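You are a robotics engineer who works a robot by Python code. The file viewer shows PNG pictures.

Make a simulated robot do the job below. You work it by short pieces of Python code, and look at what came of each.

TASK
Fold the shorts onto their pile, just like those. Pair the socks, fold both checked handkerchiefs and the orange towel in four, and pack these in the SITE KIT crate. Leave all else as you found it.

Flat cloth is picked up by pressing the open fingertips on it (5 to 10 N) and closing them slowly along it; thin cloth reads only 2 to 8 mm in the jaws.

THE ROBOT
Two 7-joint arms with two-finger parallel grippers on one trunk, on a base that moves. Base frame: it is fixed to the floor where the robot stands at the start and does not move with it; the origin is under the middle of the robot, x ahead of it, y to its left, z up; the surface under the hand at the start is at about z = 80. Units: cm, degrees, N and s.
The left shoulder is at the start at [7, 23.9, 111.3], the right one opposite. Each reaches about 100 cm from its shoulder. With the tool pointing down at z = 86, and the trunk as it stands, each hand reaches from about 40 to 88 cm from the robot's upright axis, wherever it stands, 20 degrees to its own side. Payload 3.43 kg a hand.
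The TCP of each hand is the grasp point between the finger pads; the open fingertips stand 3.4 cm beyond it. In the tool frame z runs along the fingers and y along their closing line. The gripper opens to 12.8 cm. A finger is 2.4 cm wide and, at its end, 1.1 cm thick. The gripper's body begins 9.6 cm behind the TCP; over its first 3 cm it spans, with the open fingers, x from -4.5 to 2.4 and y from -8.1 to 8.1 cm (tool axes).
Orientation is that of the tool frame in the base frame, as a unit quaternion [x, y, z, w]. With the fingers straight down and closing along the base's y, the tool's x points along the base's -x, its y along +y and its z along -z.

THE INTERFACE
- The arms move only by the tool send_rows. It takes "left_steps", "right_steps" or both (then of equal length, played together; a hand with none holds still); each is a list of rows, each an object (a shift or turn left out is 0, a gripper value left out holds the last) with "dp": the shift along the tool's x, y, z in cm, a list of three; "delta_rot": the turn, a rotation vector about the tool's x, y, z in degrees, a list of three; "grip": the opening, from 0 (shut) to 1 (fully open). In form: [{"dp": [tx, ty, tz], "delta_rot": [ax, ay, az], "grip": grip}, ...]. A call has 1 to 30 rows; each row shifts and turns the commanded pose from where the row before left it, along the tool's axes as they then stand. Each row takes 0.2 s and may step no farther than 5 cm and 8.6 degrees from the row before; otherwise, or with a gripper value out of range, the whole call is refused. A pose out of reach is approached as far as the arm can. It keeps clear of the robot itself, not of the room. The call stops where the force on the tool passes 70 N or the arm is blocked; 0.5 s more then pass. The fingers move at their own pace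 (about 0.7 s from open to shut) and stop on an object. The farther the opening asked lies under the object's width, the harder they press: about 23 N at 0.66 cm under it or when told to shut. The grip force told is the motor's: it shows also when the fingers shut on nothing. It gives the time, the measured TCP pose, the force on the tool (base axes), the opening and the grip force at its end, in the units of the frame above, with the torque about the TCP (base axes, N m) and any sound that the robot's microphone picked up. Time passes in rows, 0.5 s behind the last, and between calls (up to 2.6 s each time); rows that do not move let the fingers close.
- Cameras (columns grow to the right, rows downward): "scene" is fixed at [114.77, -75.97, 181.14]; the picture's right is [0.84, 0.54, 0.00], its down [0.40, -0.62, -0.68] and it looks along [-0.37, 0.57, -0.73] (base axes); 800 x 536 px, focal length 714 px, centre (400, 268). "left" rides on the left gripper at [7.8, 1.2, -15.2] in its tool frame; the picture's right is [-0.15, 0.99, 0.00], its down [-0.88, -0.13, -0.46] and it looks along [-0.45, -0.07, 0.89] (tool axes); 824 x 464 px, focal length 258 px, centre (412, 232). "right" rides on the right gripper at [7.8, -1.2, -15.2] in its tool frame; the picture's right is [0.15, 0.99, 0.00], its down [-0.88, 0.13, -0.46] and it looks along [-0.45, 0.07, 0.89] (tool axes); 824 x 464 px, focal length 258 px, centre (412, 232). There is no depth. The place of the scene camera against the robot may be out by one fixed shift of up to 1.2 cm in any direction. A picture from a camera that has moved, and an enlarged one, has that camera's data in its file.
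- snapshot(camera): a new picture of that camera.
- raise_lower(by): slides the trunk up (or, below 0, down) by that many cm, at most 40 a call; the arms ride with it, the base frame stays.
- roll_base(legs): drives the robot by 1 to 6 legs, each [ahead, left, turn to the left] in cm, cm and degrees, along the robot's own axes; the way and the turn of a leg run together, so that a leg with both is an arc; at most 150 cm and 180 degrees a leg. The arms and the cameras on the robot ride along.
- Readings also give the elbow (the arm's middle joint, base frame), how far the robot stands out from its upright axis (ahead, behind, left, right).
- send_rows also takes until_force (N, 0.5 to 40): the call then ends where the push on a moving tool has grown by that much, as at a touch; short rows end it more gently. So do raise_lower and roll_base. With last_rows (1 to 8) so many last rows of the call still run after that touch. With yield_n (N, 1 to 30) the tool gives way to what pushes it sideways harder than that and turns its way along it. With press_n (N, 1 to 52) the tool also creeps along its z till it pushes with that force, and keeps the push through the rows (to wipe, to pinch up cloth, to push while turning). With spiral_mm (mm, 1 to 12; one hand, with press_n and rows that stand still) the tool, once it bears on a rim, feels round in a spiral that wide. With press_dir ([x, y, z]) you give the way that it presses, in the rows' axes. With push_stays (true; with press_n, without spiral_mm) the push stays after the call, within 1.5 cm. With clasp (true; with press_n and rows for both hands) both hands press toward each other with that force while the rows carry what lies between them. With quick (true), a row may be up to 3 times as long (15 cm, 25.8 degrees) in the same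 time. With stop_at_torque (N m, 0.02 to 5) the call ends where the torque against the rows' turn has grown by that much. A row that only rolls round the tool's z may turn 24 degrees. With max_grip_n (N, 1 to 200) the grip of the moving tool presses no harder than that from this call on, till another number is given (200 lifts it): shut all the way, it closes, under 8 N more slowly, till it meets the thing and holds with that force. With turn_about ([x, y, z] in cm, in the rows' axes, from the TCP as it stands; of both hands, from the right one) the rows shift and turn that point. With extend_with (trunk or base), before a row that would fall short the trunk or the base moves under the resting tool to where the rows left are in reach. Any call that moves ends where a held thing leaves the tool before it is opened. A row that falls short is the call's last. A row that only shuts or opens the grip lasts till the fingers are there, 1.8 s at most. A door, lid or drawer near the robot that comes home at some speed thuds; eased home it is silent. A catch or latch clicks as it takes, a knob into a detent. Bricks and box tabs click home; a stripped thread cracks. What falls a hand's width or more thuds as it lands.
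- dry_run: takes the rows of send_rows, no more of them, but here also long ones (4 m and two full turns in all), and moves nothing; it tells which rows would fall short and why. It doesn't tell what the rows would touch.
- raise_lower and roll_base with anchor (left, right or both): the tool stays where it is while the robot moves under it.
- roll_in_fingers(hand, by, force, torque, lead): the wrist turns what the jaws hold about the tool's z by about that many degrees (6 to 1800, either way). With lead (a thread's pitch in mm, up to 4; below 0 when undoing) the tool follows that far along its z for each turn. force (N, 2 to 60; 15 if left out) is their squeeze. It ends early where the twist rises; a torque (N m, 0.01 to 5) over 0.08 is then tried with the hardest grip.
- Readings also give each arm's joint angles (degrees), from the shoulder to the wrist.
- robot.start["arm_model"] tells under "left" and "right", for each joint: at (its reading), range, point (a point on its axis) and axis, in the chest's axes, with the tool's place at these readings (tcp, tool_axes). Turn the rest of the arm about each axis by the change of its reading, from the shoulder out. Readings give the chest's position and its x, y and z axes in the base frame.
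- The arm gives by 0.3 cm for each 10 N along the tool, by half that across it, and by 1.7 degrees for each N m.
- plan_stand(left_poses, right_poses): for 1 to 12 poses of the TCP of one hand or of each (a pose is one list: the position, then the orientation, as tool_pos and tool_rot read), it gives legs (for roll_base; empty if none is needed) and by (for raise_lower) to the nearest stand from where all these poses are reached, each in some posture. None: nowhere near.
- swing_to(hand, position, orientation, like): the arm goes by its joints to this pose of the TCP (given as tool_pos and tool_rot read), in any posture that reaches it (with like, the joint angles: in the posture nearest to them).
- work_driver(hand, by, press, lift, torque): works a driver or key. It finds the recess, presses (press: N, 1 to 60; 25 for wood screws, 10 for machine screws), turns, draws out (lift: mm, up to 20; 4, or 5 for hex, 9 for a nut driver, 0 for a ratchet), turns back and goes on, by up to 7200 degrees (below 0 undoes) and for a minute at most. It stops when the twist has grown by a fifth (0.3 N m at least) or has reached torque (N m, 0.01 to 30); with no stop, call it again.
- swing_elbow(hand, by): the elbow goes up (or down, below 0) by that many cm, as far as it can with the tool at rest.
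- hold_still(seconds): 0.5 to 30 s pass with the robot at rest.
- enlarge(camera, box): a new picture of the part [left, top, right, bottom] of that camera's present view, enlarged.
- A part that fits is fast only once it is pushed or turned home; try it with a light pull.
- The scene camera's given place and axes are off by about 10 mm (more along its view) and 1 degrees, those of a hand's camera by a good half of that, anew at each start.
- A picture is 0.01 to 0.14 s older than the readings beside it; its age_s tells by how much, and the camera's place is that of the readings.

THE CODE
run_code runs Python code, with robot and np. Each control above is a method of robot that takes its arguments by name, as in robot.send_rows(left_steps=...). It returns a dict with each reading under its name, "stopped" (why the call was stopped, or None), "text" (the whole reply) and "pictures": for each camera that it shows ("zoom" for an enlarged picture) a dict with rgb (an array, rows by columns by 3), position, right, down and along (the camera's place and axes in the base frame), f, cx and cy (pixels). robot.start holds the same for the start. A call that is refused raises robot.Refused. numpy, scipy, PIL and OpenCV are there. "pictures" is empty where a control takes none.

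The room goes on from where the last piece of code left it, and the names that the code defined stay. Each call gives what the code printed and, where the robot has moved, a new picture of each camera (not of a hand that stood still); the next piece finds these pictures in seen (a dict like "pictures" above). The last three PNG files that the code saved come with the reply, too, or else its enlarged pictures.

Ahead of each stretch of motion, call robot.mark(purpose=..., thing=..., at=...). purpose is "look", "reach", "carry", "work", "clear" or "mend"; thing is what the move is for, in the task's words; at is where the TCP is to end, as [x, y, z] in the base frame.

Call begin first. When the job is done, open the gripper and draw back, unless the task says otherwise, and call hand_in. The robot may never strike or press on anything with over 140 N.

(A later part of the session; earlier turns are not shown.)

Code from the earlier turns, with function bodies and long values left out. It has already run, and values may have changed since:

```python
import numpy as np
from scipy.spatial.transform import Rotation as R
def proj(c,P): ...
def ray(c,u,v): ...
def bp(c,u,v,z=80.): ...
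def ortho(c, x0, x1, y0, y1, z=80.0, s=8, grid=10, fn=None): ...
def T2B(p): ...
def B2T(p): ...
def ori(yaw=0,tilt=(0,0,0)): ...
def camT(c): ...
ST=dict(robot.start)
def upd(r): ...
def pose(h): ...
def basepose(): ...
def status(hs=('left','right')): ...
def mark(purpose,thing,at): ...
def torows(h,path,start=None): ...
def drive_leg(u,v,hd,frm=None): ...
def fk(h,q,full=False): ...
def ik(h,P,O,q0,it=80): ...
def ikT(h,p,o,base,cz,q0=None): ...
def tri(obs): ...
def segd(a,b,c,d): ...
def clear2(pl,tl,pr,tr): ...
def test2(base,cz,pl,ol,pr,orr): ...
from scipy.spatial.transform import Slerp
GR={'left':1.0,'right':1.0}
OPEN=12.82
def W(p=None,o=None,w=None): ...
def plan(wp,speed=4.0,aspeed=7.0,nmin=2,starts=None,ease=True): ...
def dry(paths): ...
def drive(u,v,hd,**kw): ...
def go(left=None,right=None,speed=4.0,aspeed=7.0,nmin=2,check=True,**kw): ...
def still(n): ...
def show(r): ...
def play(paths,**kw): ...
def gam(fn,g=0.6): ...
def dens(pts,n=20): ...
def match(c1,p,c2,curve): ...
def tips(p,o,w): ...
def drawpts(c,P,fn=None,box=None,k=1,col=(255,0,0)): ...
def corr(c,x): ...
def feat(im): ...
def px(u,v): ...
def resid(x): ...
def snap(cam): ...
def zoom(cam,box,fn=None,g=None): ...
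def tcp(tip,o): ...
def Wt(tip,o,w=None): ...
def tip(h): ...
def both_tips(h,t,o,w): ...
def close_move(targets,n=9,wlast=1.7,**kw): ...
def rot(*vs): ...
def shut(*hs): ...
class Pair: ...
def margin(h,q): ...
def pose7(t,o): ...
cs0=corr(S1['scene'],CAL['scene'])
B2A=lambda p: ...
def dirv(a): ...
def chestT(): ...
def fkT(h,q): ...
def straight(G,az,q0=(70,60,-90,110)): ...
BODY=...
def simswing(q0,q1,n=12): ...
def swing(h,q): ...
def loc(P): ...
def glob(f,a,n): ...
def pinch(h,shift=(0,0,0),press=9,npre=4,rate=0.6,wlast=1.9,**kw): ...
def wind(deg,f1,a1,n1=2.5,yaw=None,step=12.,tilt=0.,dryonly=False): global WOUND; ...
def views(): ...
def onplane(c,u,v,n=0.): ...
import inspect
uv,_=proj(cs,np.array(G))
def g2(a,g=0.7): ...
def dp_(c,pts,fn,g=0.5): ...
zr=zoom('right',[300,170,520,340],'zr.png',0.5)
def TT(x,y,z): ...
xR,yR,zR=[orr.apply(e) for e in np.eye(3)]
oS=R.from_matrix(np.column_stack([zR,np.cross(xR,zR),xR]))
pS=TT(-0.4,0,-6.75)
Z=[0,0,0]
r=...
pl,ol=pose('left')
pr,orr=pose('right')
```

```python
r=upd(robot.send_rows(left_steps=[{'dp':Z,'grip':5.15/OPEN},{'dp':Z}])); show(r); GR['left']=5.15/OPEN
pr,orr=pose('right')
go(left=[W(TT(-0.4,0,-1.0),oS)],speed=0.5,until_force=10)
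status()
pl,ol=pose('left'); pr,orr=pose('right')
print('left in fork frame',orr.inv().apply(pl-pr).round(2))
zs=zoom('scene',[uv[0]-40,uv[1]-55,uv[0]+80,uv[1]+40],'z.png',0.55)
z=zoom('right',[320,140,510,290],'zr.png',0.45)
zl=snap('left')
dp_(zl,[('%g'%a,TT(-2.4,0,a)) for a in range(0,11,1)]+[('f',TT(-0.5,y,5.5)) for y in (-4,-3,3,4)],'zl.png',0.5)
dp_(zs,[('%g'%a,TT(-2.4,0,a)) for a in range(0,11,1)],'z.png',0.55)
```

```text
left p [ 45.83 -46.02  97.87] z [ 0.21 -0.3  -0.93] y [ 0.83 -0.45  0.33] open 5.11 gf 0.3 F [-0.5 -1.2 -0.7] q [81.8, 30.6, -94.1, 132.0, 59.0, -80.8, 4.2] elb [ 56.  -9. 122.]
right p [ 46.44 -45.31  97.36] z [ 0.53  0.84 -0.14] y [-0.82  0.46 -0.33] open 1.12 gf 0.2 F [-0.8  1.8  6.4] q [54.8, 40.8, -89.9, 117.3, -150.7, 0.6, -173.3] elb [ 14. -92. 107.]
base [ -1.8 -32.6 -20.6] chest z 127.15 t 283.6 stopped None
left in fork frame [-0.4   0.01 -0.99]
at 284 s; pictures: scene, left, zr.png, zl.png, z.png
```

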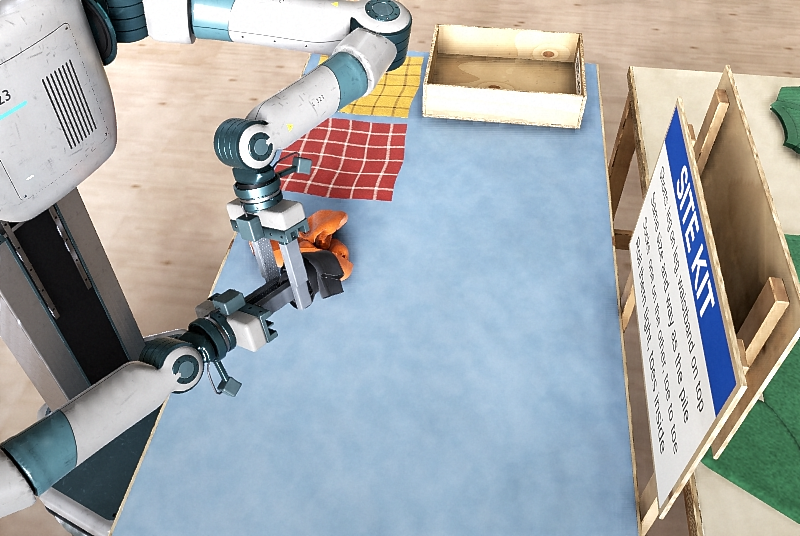

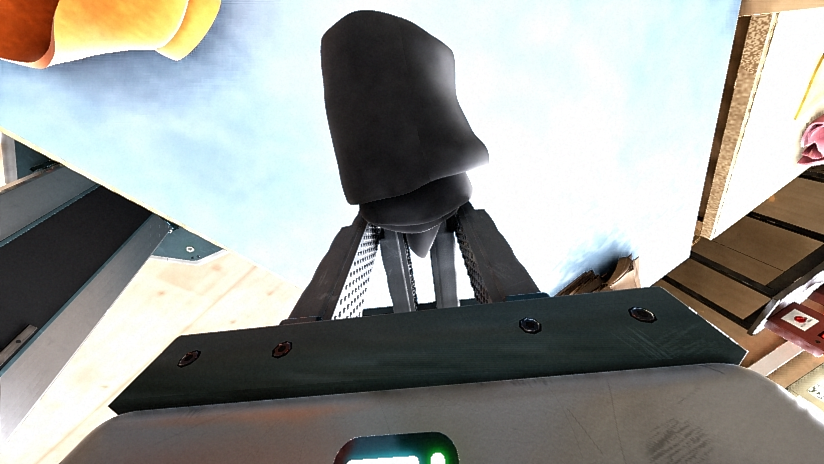

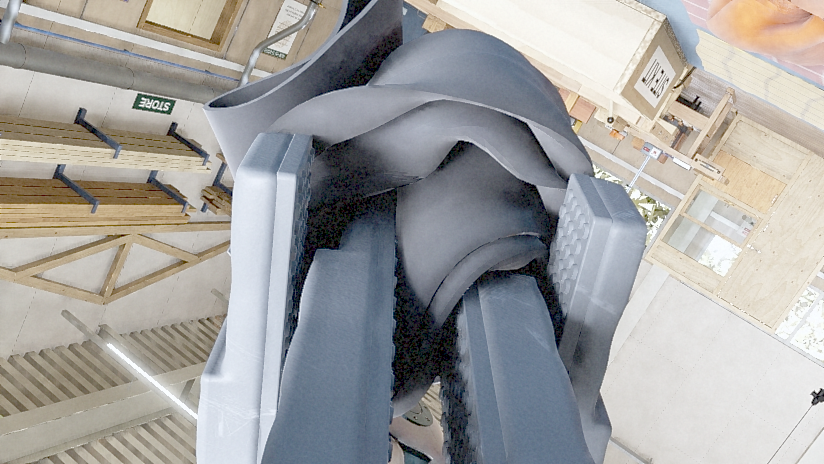

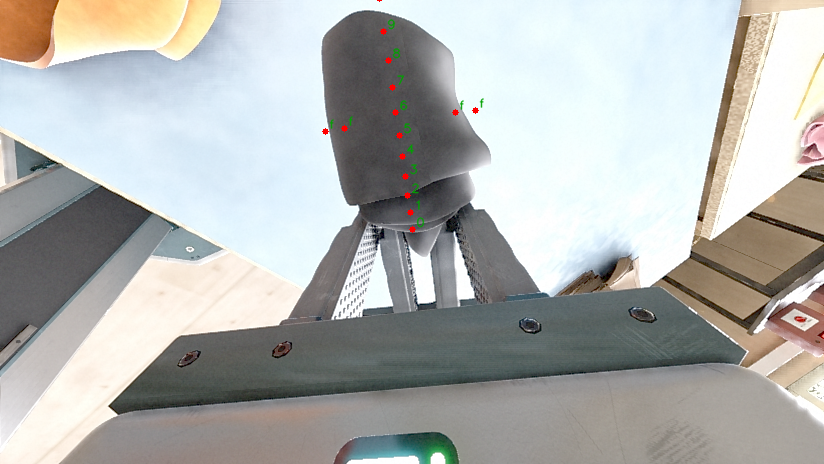

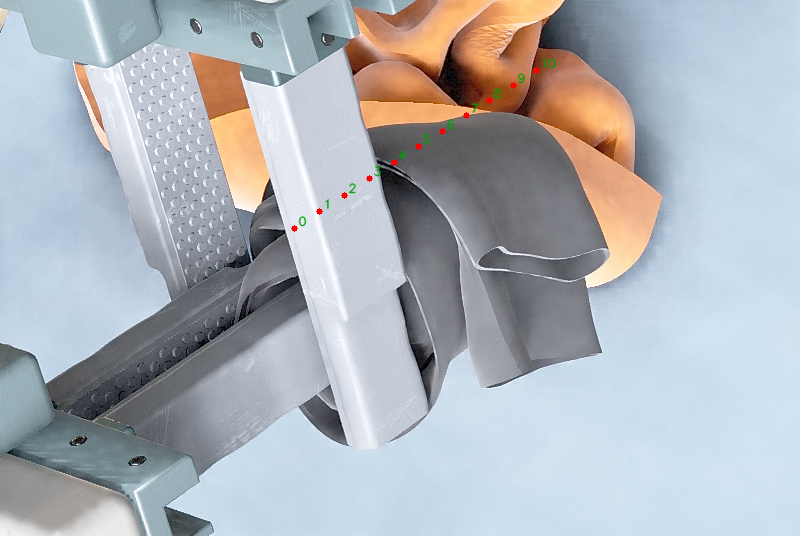

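```python
def FF(P): return orr.inv().apply(np.asarray(P)-pr).round(1)
zl2=zoom('left',[280,0,540,270],'zl.png',0.4)
print(zl2['rgb'].shape)
zr2=zoom('right',[300,110,520,280],'zr.png',0.45)
t=tri([(zs,478,266),(zl,490,161)]); print(t); 
```

```text
(464, 824, 3)
(array([ 51.48, -45.01,  99.2 ]), [0.2, 0.2])
at 286 s; pictures: zl.png, zr.png
```

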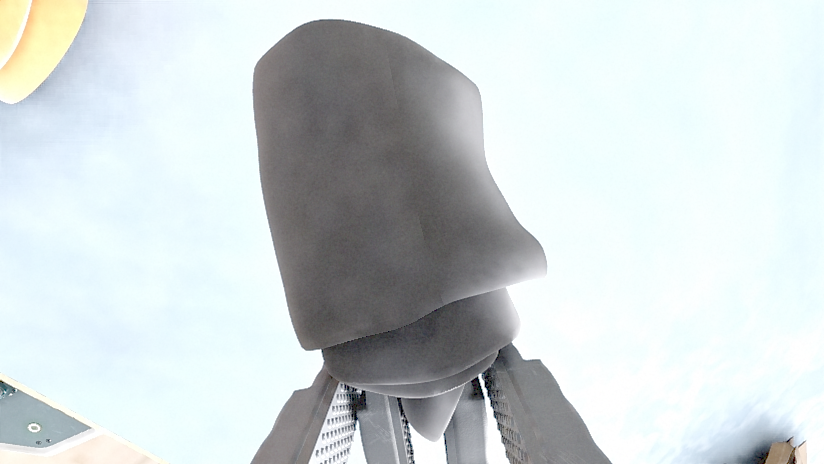

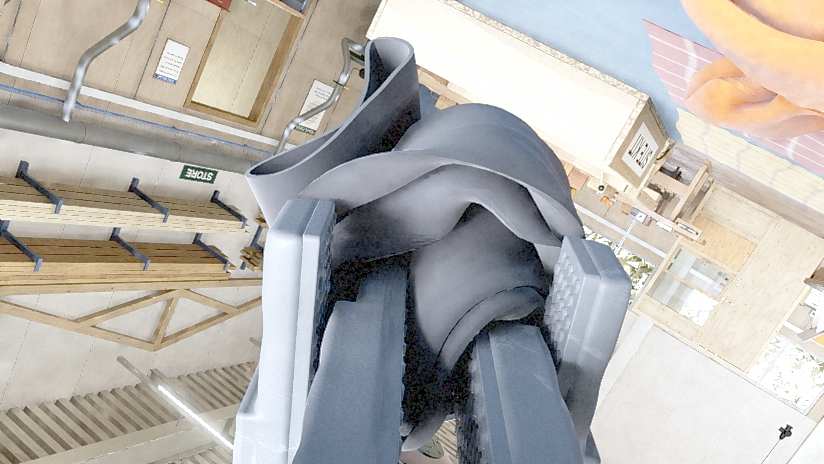

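```python
print(FF(t[0]), FF(tri([(zs,487,387),(zr2,248,175)])[0]), FF(tri([(zs,601,352),(zr2,390,38)])[0]), tri([(zs,601,352),(zr2,390,38)])[1])
pl,ol=pose('left'); pr,orr=pose('right')
xR,yR,zR=[orr.apply(e) for e in np.eye(3)]
oS=R.from_matrix(np.column_stack([zR,np.cross(xR,zR),xR]))
# droop: roll axis turns from zR toward +xR
oD=R.from_rotvec(np.cross(zR,xR)*np.radians(10))*oS
print(oD.apply([1,0,0])@xR)
pD=TT(0.7,-0.45,5.4)
mark('reach','socks',pD)
r=upd(robot.send_rows(left_steps=[{'dp':[-0.1,0,0],'grip':8/OPEN},{'dp':Z,'grip':11.3/OPEN},{'dp':Z}])); GR['left']=11.3/OPEN; show(r)
go(left=[W(pD,oD,11.3)],speed=1.6,aspeed=4)
status()
zs=zoom('scene',[uv[0]-40,uv[1]-55,uv[0]+80,uv[1]+40],'z.png',0.55)
z=zoom('right',[280,100,540,300],'zr.png',0.45)
zl=zoom('left',[270,90,560,320],'zl.png',0.45)
```

```text
[-0.7 -4.6  2.6] [ 2.9 -4.7  1.6] [ 6.1 -1.9  8.2] [0.06, 0.06]
0.17364817766693044
left p [ 49.81 -41.11  96.05] z [ 0.12 -0.43 -0.89] y [ 0.83 -0.45  0.33] open 11.3 gf 0.0 F [ 0.  -1.6 -0.6] q [77.5, 45.6, -93.0, 130.6, 60.1, -64.4, -11.9] elb [ 53.   2. 120.]
right p [ 46.41 -45.28  97.36] z [ 0.52  0.84 -0.15] y [-0.83  0.46 -0.33] open 1.4 gf 0.0 F [-0.7  1.8  6.9] q [54.8, 40.8, -89.9, 117.5, -150.8, 0.9, -173.3] elb [ 14. -92. 107.]
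base [ -1.8 -32.6 -20.6] chest z 127.16 t 289.6 stopped None
at 290 s; pictures: scene, left, z.png, zr.png, zl.png
```

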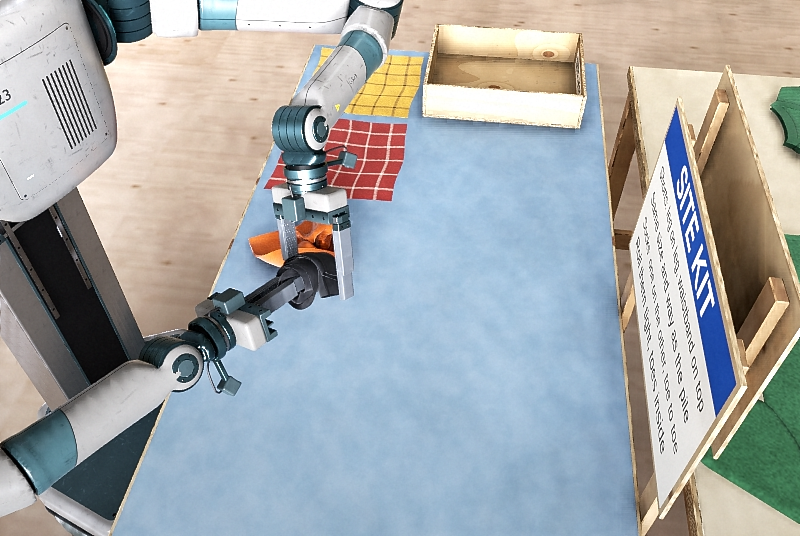

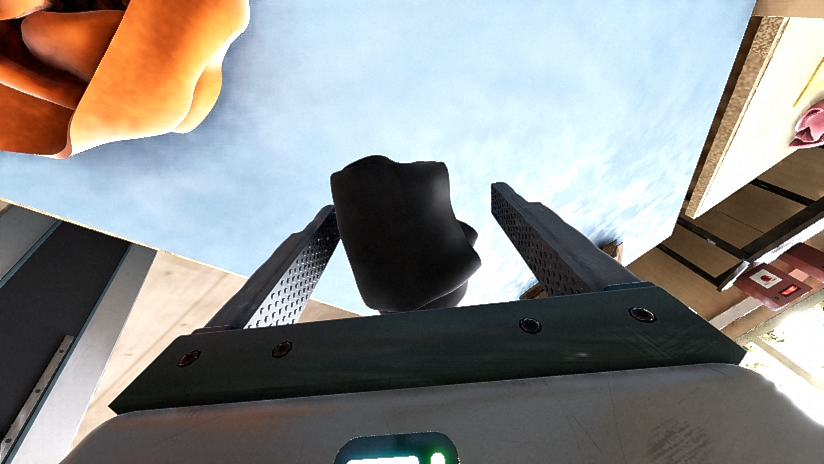

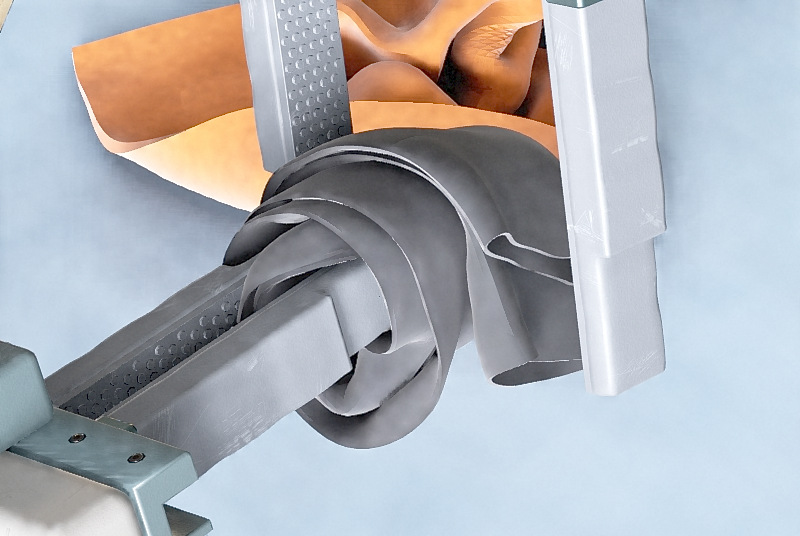

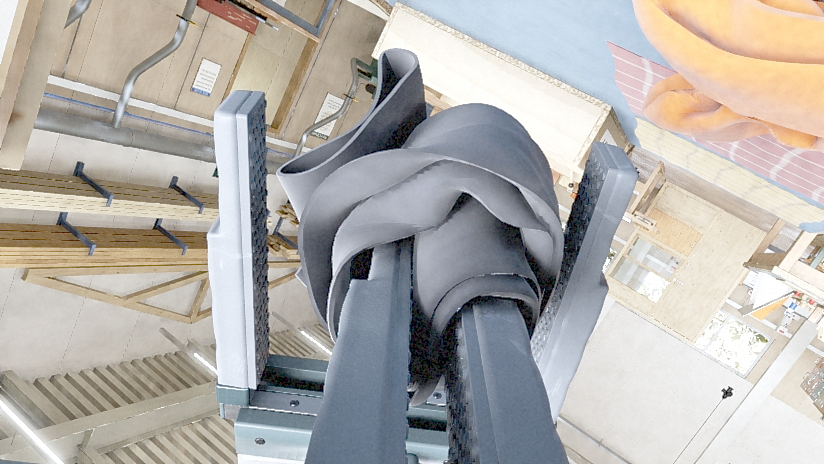

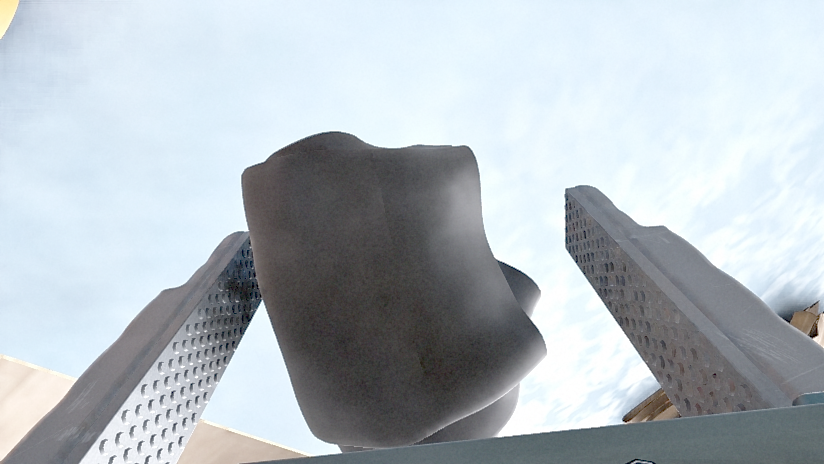

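```python
oE=oD*R.from_rotvec(np.radians([16,0,0]))
pE=TT(0.9,0.45,5.3)
mark('reach','socks',pE)
om=Slerp([0,1],R.concatenate([oD,oE]))(0.25)
go(left=[W(TT(0.7,0.35,5.35),om,8.3),W(pE,oE,4.3),W(pE,oE,4.3)],speed=0.5,aspeed=2.0,max_grip_n=6)
status()
zs=zoom('scene',[uv[0]-40,uv[1]-55,uv[0]+80,uv[1]+40],'z.png',0.55)
z=zoom('right',[280,100,540,300],'zr.png',0.45)
zl=zoom('left',[270,90,560,320],'zl.png',0.45)
```

```text
left p [ 49.08 -40.89  95.61] z [-0.12 -0.29 -0.95] y [ 0.82 -0.56  0.07] open 6.59 gf 0.5 F [-1.  -2.1 -0.5] q [81.0, 42.0, -93.8, 120.5, 83.3, -67.1, -26.2] elb [ 54.  -0. 122.]
right p [ 46.35 -45.28  97.34] z [ 0.52  0.84 -0.14] y [-0.82  0.46 -0.33] open 1.44 gf 0.0 F [-1.   2.   7.2] q [54.5, 40.8, -89.8, 117.4, -151.0, 0.7, -173.5] elb [ 14. -92. 107.]
base [ -1.8 -32.6 -20.6] chest z 127.27 t 293.7 stopped None
at 295 s; pictures: scene, left, z.png, zr.png, zl.png
```

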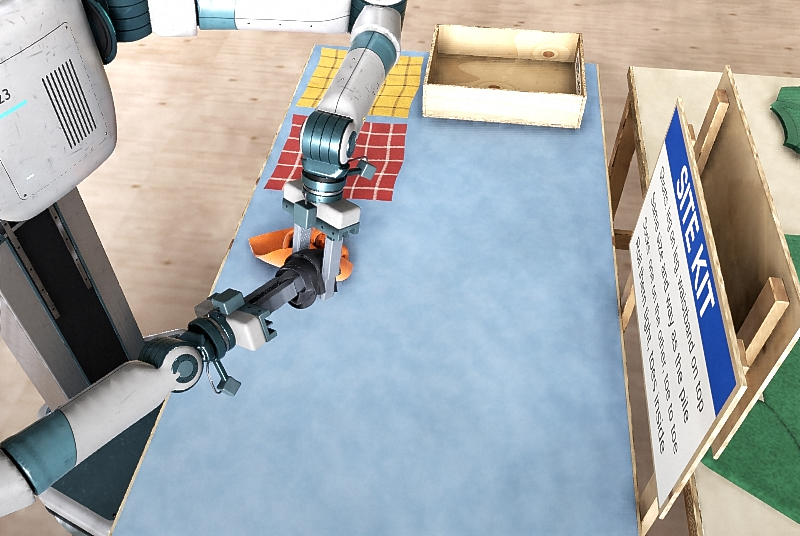

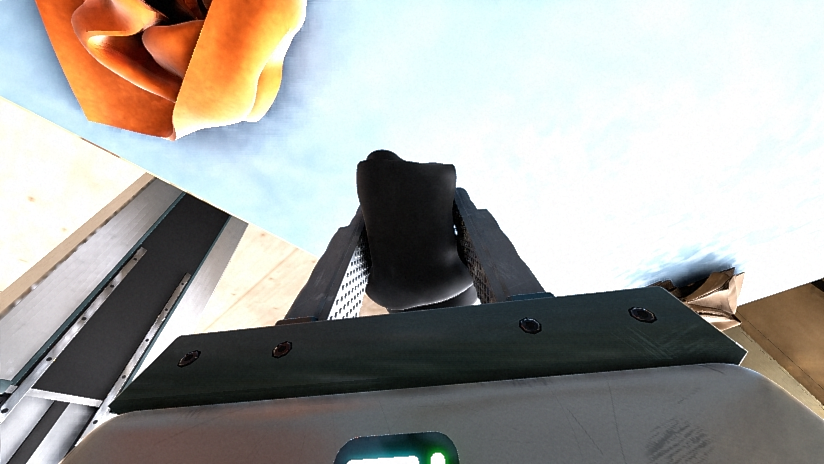

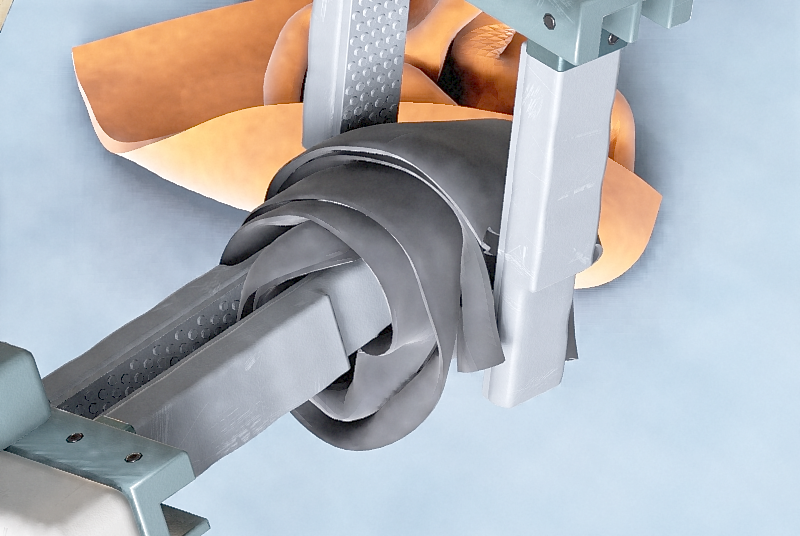

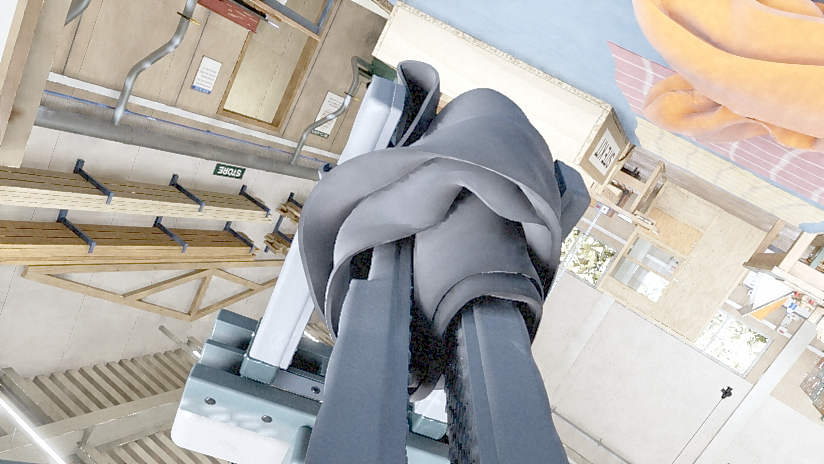

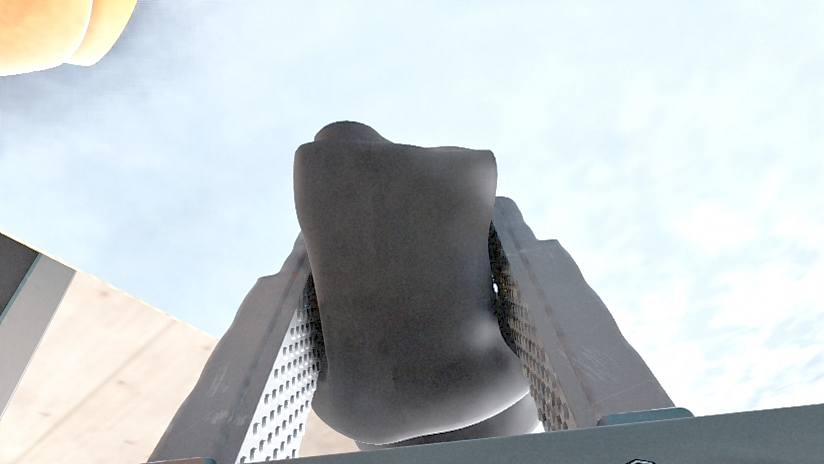

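```python
r=upd(robot.send_rows(left_steps=[{'dp':Z,'grip':0.0}]+still(2),max_grip_n=6)); GR['left']=0.; show(r); status(['left'])
pl,ol=pose('left')
mark('work','socks',pl+zR*7)
go(left=[W(pl+zR*2.2,ol)],speed=0.5,until_force=10)
status()
zs=zoom('scene',[uv[0]-40,uv[1]-55,uv[0]+80,uv[1]+40],'z.png',0.55)
z=zoom('right',[280,100,540,300],'zr.png',0.45)
zl=zoom('left',[270,90,560,320],'zl.png',0.45)
```

```text
left p [ 49.07 -40.82  95.59] z [-0.12 -0.29 -0.95] y [ 0.83 -0.56  0.06] open 2.7 gf 4.4 F [ 0.3  0.9 -1.1] q [81.0, 41.9, -93.7, 120.5, 83.5, -67.3, -26.0] elb [ 54.  -0. 122.]
base [ -1.8 -32.6 -20.6] chest z 127.27 t 297.4 stopped None
left p [ 50.2  -39.11  95.26] z [-0.12 -0.29 -0.95] y [ 0.82 -0.56  0.07] open 1.94 gf 3.8 F [-0.   0.2  0.5] q [80.6, 44.4, -93.7, 120.2, 83.8, -67.1, -29.0] elb [ 54.   1. 122.]
right p [ 46.41 -45.23  97.38] z [ 0.52  0.84 -0.14] y [-0.83  0.46 -0.33] open 1.37 gf 0.0 F [-0.5  1.7  7.4] q [54.8, 40.8, -90.0, 117.3, -150.8, 0.6, -173.3] elb [ 14. -92. 107.]
base [ -1.8 -32.6 -20.6] chest z 127.27 t 299.1 stopped None
at 300 s; pictures: scene, left, z.png, zr.png, zl.png
```

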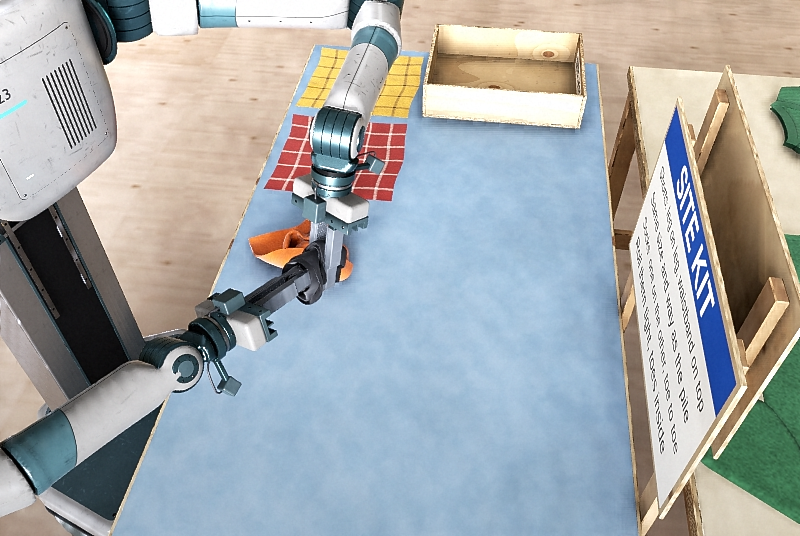

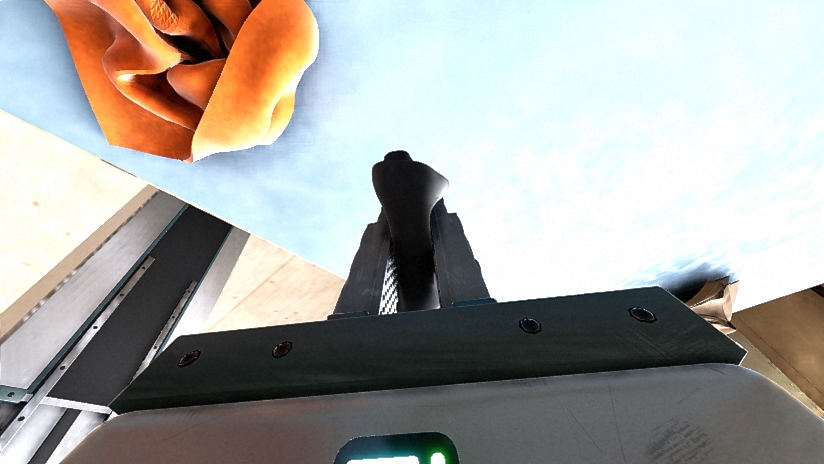

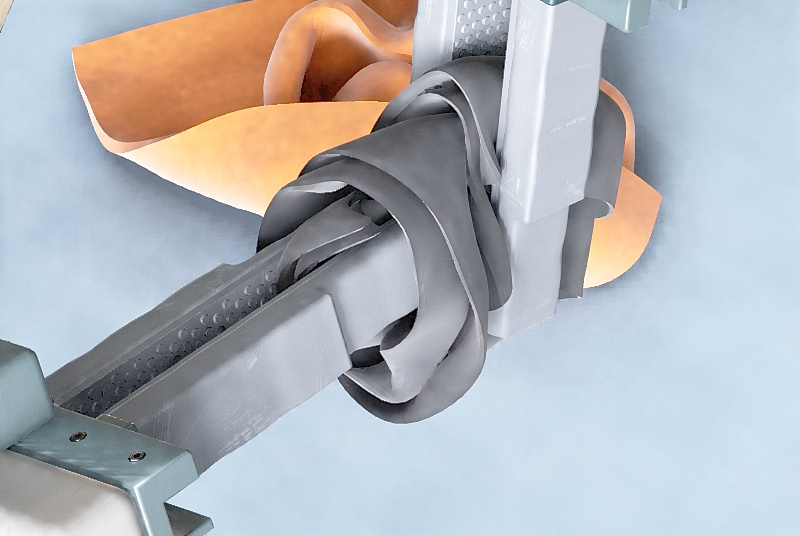

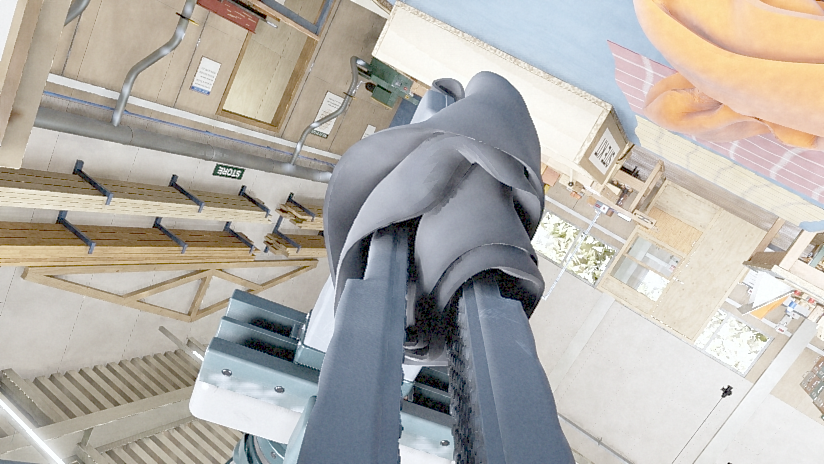

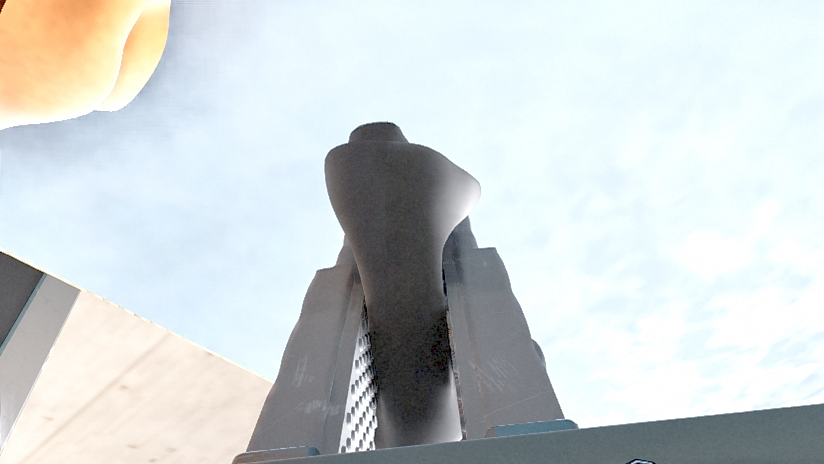

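```python
pl,ol=pose('left')
go(left=[W(pl+zR*3.0,ol),W(pl+zR*6.0+[0,0,1.5],ol)],speed=0.8,until_force=10)
status()
zs=zoom('scene',[uv[0]-20,uv[1]-65,uv[0]+100,uv[1]+30],'z.png',0.5)
z=zoom('right',[320,130,500,280],'zr.png',0.4)
zl=zoom('left',[270,90,560,320],'zl.png',0.45)
```

```text
left p [ 53.4  -34.03  95.87] z [-0.11 -0.29 -0.95] y [ 0.82 -0.56  0.07] open 1.94 gf 4.2 F [-0.4 -0.5 -0.2] q [81.8, 51.4, -93.7, 118.5, 88.1, -67.1, -38.4] elb [ 52.   6. 123.]
right p [ 46.4  -45.23  97.32] z [ 0.52  0.84 -0.14] y [-0.83  0.46 -0.33] open 1.37 gf 0.0 F [-0.6  1.3  7.2] q [54.8, 40.8, -90.0, 117.3, -150.8, 0.6, -173.3] elb [ 14. -92. 107.]
base [ -1.8 -32.6 -20.6] chest z 127.22 t 304.9 stopped None
at 305 s; pictures: scene, left, z.png, zr.png, zl.png
```

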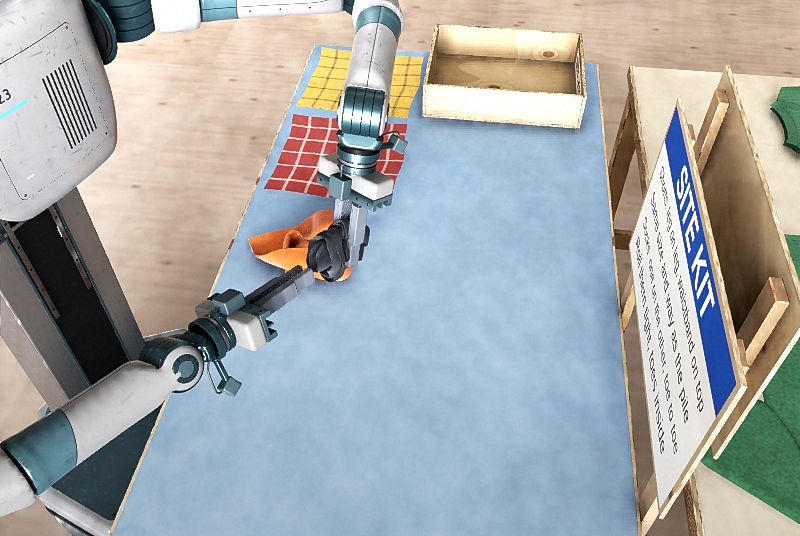

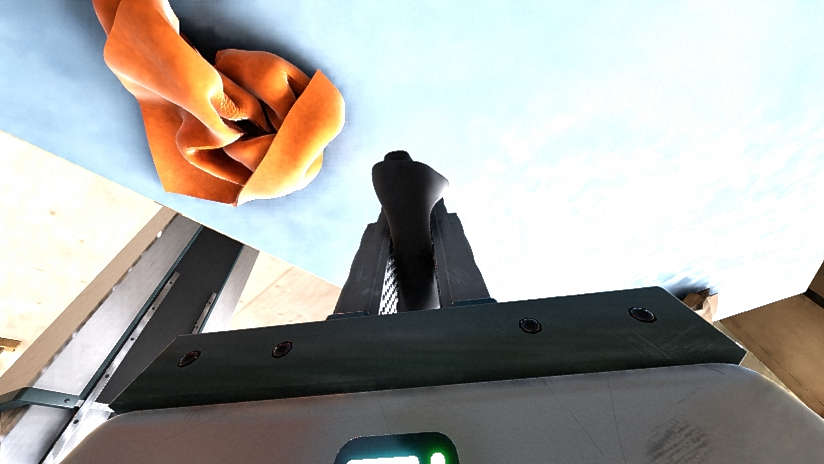

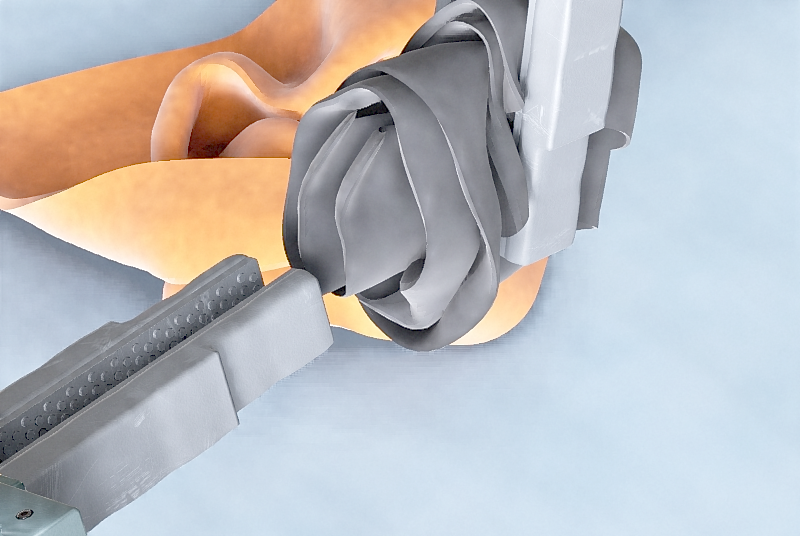

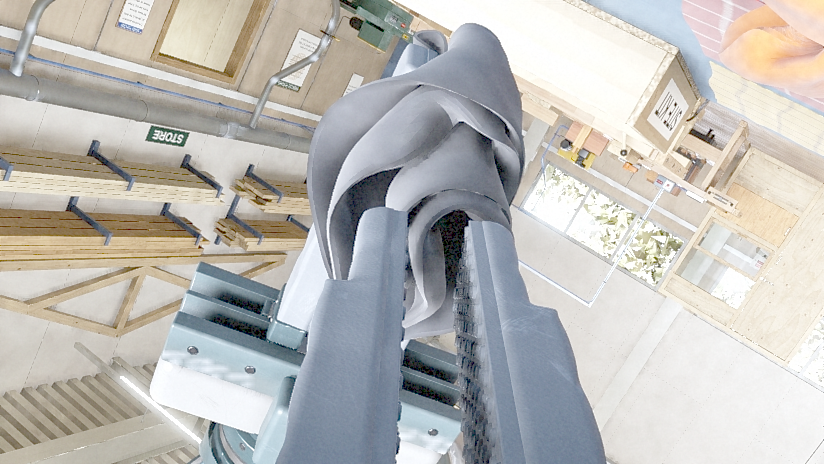

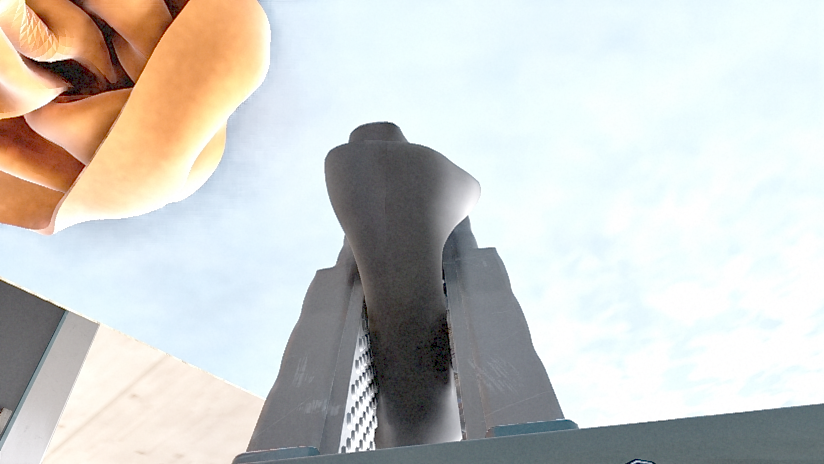

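```python
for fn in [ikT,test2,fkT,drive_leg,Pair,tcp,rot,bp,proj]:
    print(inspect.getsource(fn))
cs=snap('scene')
zc=zoom('scene',[410,10,600,140],'zc.png',1.3)
ortho(cs0,20,105,-35,60,80.2,10,10,'o.png');
pl,ol=pose('left')
zr=zoom('right',[320,130,500,280])
def LF(P): return ol.inv().apply(np.asarray(P)-pl).round(1)
for a,b in [((428,351),(385,78)),((342,295),(445,232))]:
    t=tri([(zs,*a),(zr,*b)]); print(LF(t[0]),t[1])
```

```text
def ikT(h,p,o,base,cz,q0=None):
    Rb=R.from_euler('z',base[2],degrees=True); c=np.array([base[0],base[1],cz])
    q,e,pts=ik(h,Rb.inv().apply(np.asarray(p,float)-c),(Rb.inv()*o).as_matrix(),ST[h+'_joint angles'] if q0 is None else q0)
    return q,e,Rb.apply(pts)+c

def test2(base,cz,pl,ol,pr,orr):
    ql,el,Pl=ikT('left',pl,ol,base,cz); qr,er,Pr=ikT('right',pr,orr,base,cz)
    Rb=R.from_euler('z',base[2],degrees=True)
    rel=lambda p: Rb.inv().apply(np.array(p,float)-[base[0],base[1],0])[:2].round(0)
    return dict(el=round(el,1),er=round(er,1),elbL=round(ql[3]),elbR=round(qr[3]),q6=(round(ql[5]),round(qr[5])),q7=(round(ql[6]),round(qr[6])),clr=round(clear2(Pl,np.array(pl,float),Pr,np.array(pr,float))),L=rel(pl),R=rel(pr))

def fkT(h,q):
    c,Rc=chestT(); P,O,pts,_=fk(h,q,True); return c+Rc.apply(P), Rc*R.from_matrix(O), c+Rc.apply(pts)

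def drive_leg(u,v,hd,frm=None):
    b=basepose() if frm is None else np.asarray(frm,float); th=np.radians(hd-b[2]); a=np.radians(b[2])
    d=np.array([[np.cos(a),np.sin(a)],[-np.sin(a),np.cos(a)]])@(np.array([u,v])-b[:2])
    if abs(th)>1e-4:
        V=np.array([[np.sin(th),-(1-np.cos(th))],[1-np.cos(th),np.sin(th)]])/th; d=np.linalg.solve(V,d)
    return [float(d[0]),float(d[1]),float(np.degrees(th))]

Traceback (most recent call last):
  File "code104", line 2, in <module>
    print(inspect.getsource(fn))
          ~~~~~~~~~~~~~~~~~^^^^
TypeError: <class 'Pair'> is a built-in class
at 305 s; pictures: none, as the robot has not moved
```

```python
cs=snap('scene')
zc=zoom('scene',[410,10,600,140],'zc.png',1.3)
ortho(cs0,20,105,-35,60,80.2,10,10,'o.png');
pl,ol=pose('left')
zr=zoom('right',[320,130,500,280])
def LF(P): return ol.inv().apply(np.asarray(P)-pl).round(1)
for a,b in [((428,351),(385,78)),((342,295),(445,232))]:
    t=tri([(zs,*a),(zr,*b)]); print(LF(t[0]),t[1])
```

```text
[-5.6  2.8  4.5] [0.24, 0.24]
[-7.8  0.4  2.4] [0.46, 0.46]
at 305 s; pictures: zc.png, o.png
```

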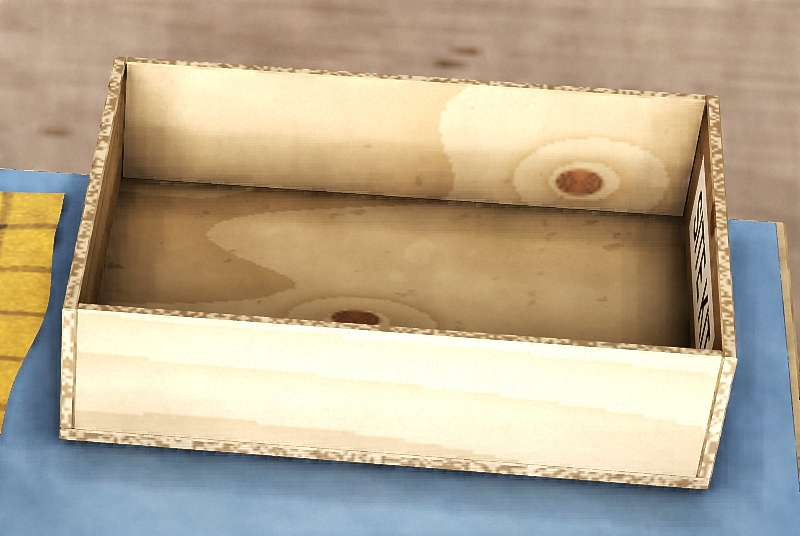

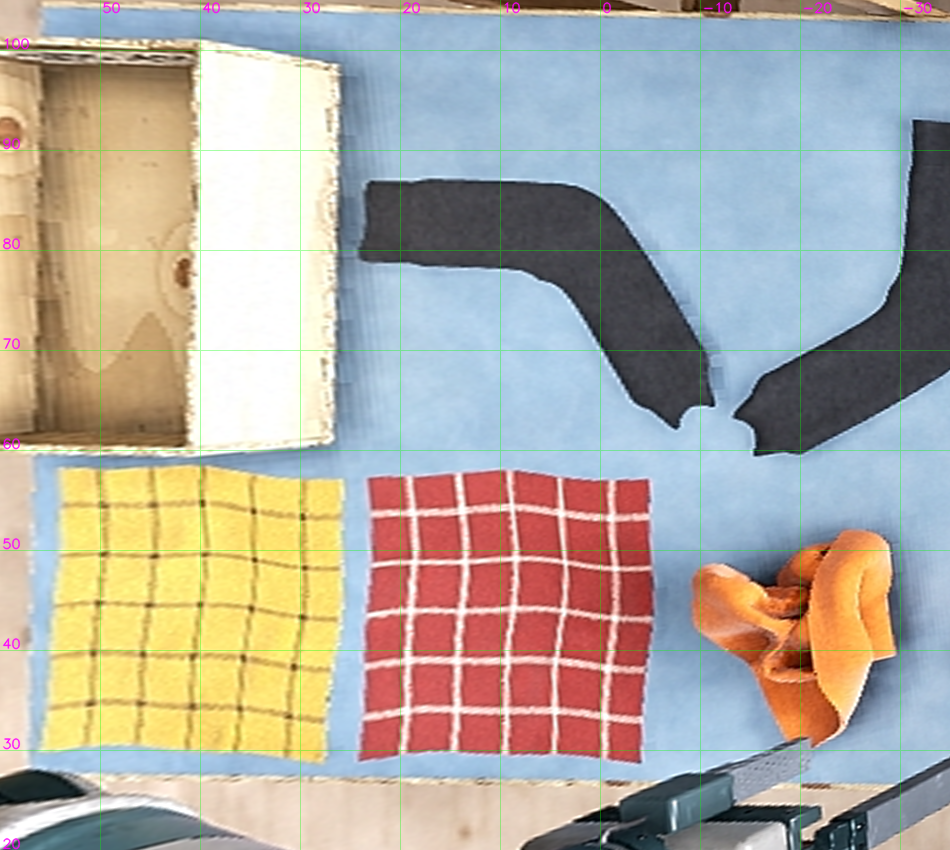

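```python
print('rim outer',[bp(zc,*p,89.2).round(1) for p in [(62,305),(113,58),(719,96),(737,357)]])
print('rim inner',[bp(zc,*p,89.2).round(1) for p in [(79,302),(127,63),(706,101),(723,350)]])
print('bottom',[bp(zc,*p,80.1).round(1) for p in [(60,438),(709,488)]])
print('floor',[bp(zc,*p,80.9).round(1) for p in [(123,177),(683,215)]])
cz=127.2
for base in [(-6,20,0),(-4,22,0)]:
    print(base)
    for yl in (-180,):
        for tl in (0,22):
            o=ori(yl,(tl,0,0)); q,e,P=ikT('left',[70,38,85.5],o,base,cz); print(' crate',tl,o.apply([0,0,1]).round(2),o.apply([0,1,0]).round(2),o.apply([1,0,0]).round(2),np.round(q),round(e,1))
    for p in ([31,-2,84],[55,-2,84],[31,28,84],[55,28,84]):
        q,e,P=ikT('right',p,ori(90),base,cz,[83,42,-78,118,-91,99,-20]); print(' R',p,np.round(q),round(e,1))
    for p in ([31,21,84],[55,21,84],[31,52,84],[55,52,84]):
        q,e,P=ikT('left',p,ori(-90),base,cz); print(' L',p,np.round(q),round(e,1))
print([j['range'] for j in robot.start['arm_model']['right']['joints']] if 'joints' in robot.start['arm_model']['right'] else robot.start['arm_model']['right'])
```

```text
rim outer [array([60.6, 27. , 89.2]), array([61. , 55.5, 89.2]), array([99.1, 55. , 89.2]), array([98.6, 26.1, 89.2])]
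rim inner [array([61.5, 27.4, 89.2]), array([62. , 55. , 89.2]), array([98.2, 54.3, 89.2]), array([97.8, 26.7, 89.2])]
bottom [array([60.6, 27. , 80.1]), array([98.7, 26.4, 80.1])]
floor [array([61.9, 55.4, 80.9]), array([98.3, 54.9, 80.9])]
(-6, 20, 0)
 crate 0 [ 0.  0. -1.] [ 0. -1.  0.] [1. 0. 0.] [  78.   17.  -98.   51.   89.  -74. -146.] 0.0
 crate 22 [-0.    0.37 -0.93] [ 0.   -0.93 -0.37] [1. 0. 0.] [  80.    6. -109.   43.   80.  -83. -139.] 0.0
 R [31, -2, 84] [  89.   42. -131.  135. -122.   63. -169.] 0.0
 R [55, -2, 84] [ 101.   25. -144.  108. -115.   41. -169.] 8.1
 R [31, 28, 84] [  73.    4. -106.  113. -113.   82. -157.] 0.0
 R [55, 28, 84] [  96.    0. -129.   86.  -98.   50. -169.] 10.6
 L [31, 21, 84] [  70.   17. -105.  123.   63.  -84.   20.] 0.0
 L [55, 21, 84] [  77.   13. -101.   82.   79.  -75.  -18.] 0.0
 L [31, 52, 84] [  71.   65. -107.  134.   59.  -72.  -15.] 0.0
 L [55, 52, 84] [  77.   47. -101.   92.   80.  -70.  -43.] 0.0
(-4, 22, 0)
 crate 0 [ 0.  0. -1.] [ 0. -1.  0.] [1. 0. 0.] [  79.   19.  -99.   58.   88.  -74. -139.] 0.0
 crate 22 [-0.    0.37 -0.93] [ 0.   -0.93 -0.37] [1. 0. 0.] [  81.    7. -109.   50.   80.  -84. -133.] 0.0
 R [31, -2, 84] [  89.   46. -133.  138. -126.   63. -169.] 0.0
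 R [55, -2, 84] [ 101.   28. -144.  111. -116.   43. -169.] 7.8
 R [31, 28, 84] [  72.    6. -107.  118. -114.   83. -153.] 0.0
 R [55, 28, 84] [  96.    2. -129.   91.  -99.   50. -169.] 8.8
 L [31, 21, 84] [  69.   13. -105.  124.   62.  -86.   24.] 0.0
 L [55, 21, 84] [  76.   12. -101.   85.   78.  -75.  -14.] 0.0
 L [31, 52, 84] [  70.   63. -108.  137.   57.  -74.  -10.] 0.0
 L [55, 52, 84] [  77.   47. -101.   96.   78.  -71.  -38.] 0.0
{'at': [75.2, 31.44, -60.81, 134.04, -84.32, 114.12, -79.38], 'range': [[-66.0, 170.0], [-23.0, 147.0], [-147.0, 147.0], [2.0, 144.0], [-164.0, 164.0], [-115.0, 115.0], [-172.0, 172.0]], 'point': [[6.57, -16.35, 0.06], [6.57, -23.97, 0.06], [17.18, -30.67, -2.7], [43.78, -43.88, -7.98], [45.18, -33.74, -3.3], [41.31, -13.19, 6.01], [41.33, -13.2, 0.51]], 'axis': [[0.0, -1.0, -0.0002], [-0.2517, 0.0002, -0.9678], [0.8257, -0.5215, -0.2149], [-0.0265, -0.4164, 0.9088], [-0.1691, 0.8979, 0.4064], [-0.983, -0.1834, -0.0038], [0.0042, -0.0016, -1.0]], 'slides': [False, False, False, False, False, False, False], 'tcp': [41.41, -13.23, -17.59], 'tool_axes': [[-1.0, 0.0009, -0.0042], [0.0009, 1.0, -0.0016], [0.0042, -0.0016, -1.0]]}
at 305 s; pictures: none, as the robot has not moved
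```

```python
B1=(-8,22,0)
oC=ori(-180,(22,0,0))
q,e,P=ikT('left',[70.8,38.5,86.2],oC,B1,cz); print(np.round(q),e)
q,e,P=ikT('left',[70.8,38.5,100],oC,B1,cz); print(np.round(q),e)
oRp=ori(-90,(0,-8,0)); print(oRp.apply([0,0,1]).round(2))
for p in ([30.5,-2,84],[32,-2,96],[55,-2,84],[30.5,29,84]):
    q,e,P=ikT('right',p,oRp,B1,cz,[83,42,-78,118,-91,99,0]); print(' R',p,np.round(q),round(e,1))
qR,e,P=ikT('right',[33,-2,99],oRp,B1,cz,[83,42,-90,125,-91,99,0]); print(np.round(qR),e)
for p in ([30.5,21.5,84],[30.5,53,84]):
    q,e,P=ikT('left',p,ori(-90,(0,-8,0)),B1,cz); print(' L',p,np.round(q),round(e,1))
def toNow(p,o,B):
    "pose that, ridden to base B, becomes (p,o)"
    b=basepose(); Rn=R.from_euler('z',b[2]-B[2],degrees=True)
    return Rn.apply(np.asarray(p,float)-[B[0],B[1],0])+[b[0],b[1],0], Rn*o
pN,oN=toNow([69.5,38.5,101],oC,B1); print(pN)
def simswing2(h,q0,q1,n=12):
    for s_ in np.linspace(0,1,n):
        q=np.array(q0)*(1-s_)+np.array(q1)*s_; p_,o_,pts=fkT(h,q); Bd=p_+o_.apply(BODY)
        print(round(s_,2),'tcp',p_.round(0),'z',o_.apply([0,0,1]).round(1),'minz',Bd[:,2].min().round(0),'max u',Bd[:,0].max().round(0))
simswing2('right',ST['right_joint angles'],qR)
```

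```text
[  78.   -4. -108.   21.   82.  -83. -151.] 0.0170621039167585
[  90.    4. -105.   40.   84.  -93. -144.] 0.003343265092028445
[ 0.14  0.   -0.99]
 R [30.5, -2, 84] [  58.   55.  -94.  137. -132.   84.   -4.] 0.0
 R [32, -2, 96] [  72.   55.  -86.  141. -111.   91.   -5.] 1.4
 R [55, -2, 84] [  67.   41.  -86.   95. -115.   76.  -33.] 0.0
 R [30.5, 29, 84] [  65.    6. -100.  116. -125.   94.   22.] 0.0
[  81.   55.  -90.  141. -105.   89.   -4.] 1.0489616440335177
 L [30.5, 21.5, 84] [  69.   14. -105.  124.   55.  -89.   24.] 0.0
 L [30.5, 53, 84] [  69.   65. -107.  136.   49.  -72.  -10.] 0.0
[ 76.55752893 -44.46338792 101.        ]
0.0 tcp [ 46. -45.  98.] z [ 0.5  0.8 -0.1] minz 90.0 max u 53.0
0.09 tcp [ 47. -47.  97.] z [ 0.6  0.8 -0.3] minz 90.0 max u 54.0
0.18 tcp [ 47. -49.  97.] z [ 0.6  0.7 -0.4] minz 92.0 max u 53.0
0.27 tcp [ 47. -51.  96.] z [ 0.6  0.7 -0.5] minz 92.0 max u 52.0
0.36 tcp [ 46. -53.  96.] z [ 0.6  0.6 -0.6] minz 90.0 max u 49.0
0.45 tcp [ 44. -55.  96.] z [ 0.5  0.5 -0.7] minz 89.0 max u 47.0
0.55 tcp [ 43. -57.  96.] z [ 0.5  0.4 -0.8] minz 89.0 max u 47.0
0.64 tcp [ 41. -60.  96.] z [ 0.4  0.4 -0.8] minz 89.0 max u 46.0
0.73 tcp [ 38. -62.  96.] z [ 0.3  0.3 -0.9] minz 90.0 max u 45.0
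0.82 tcp [ 36. -65.  97.] z [ 0.3  0.2 -0.9] minz 91.0 max u 42.0
0.91 tcp [ 33. -68.  97.] z [ 0.2  0.1 -1. ] minz 93.0 max u 39.0
1.0 tcp [ 30. -70.  99.] z [ 0.1 -0.  -1. ] minz 95.0 max u 37.0
at 305 s; pictures: none, as the robot has not moved
```

```python
B1=(-6,22,-10)
q,e,P=ikT('left',[70.8,38.5,86.2],oC,B1,cz); print(np.round(q),e)
qR,e,P=ikT('right',[35,-2,97],oRp,B1,cz,[75,50,-90,130,-110,90,0]); print(np.round(qR),e)
pN,oN=toNow([69.5,38.5,101],oC,B1); print(pN)
mark('carry','socks',[70.8,38.5,86.2])
pl,ol=pose('left')
go(left=[W(pN,oN)],speed=3.5,aspeed=6)
status(['left'])
mark('clear','socks',toNow([35,-2,97],oRp,B1)[0])
swing('right',qR)
status()
```

```text
[  82.   21. -108.   57.   80.  -84. -130.] 0.0012726827796504814
[  78.   43.  -89.  135. -109.   90.   -8.] 0.012904658630027327
[ 75.45434385 -30.31053621 101.        ]
left p [ 75.45 -30.38 100.98] z [ 0.07  0.37 -0.93] y [-0.17 -0.91 -0.37] open 1.84 gf 4.6 F [0.9 2.9 0.8] q [93.8, 28.5, -103.7, 73.5, 83.9, -97.5, -125.7] elb [ 56. -10. 129.]
base [ -1.8 -32.6 -20.6] chest z 127.05 t 308.6 stopped None
[]
left p [ 75.45 -30.4  100.95] z [ 0.07  0.37 -0.93] y [-0.17 -0.91 -0.38] open 1.84 gf 4.6 F [0.5 2.8 0.5] q [93.7, 28.5, -103.7, 73.5, 83.7, -97.4, -125.6] elb [ 56. -10. 129.]
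right p [ 35.04 -64.41  96.45] z [ 0.13 -0.02 -0.99] y [ 0.97 -0.18  0.14] open 1.37 gf 0.1 F [0.1 0.3 0.8] q [76.5, 43.2, -87.7, 135.6, -109.9, 90.8, -8.3] elb [ 18. -95. 120.]
base [ -1.8 -32.6 -20.6] chest z 127.13 t 313.1 stopped None
at 313 s; pictures: scene, right, left
```

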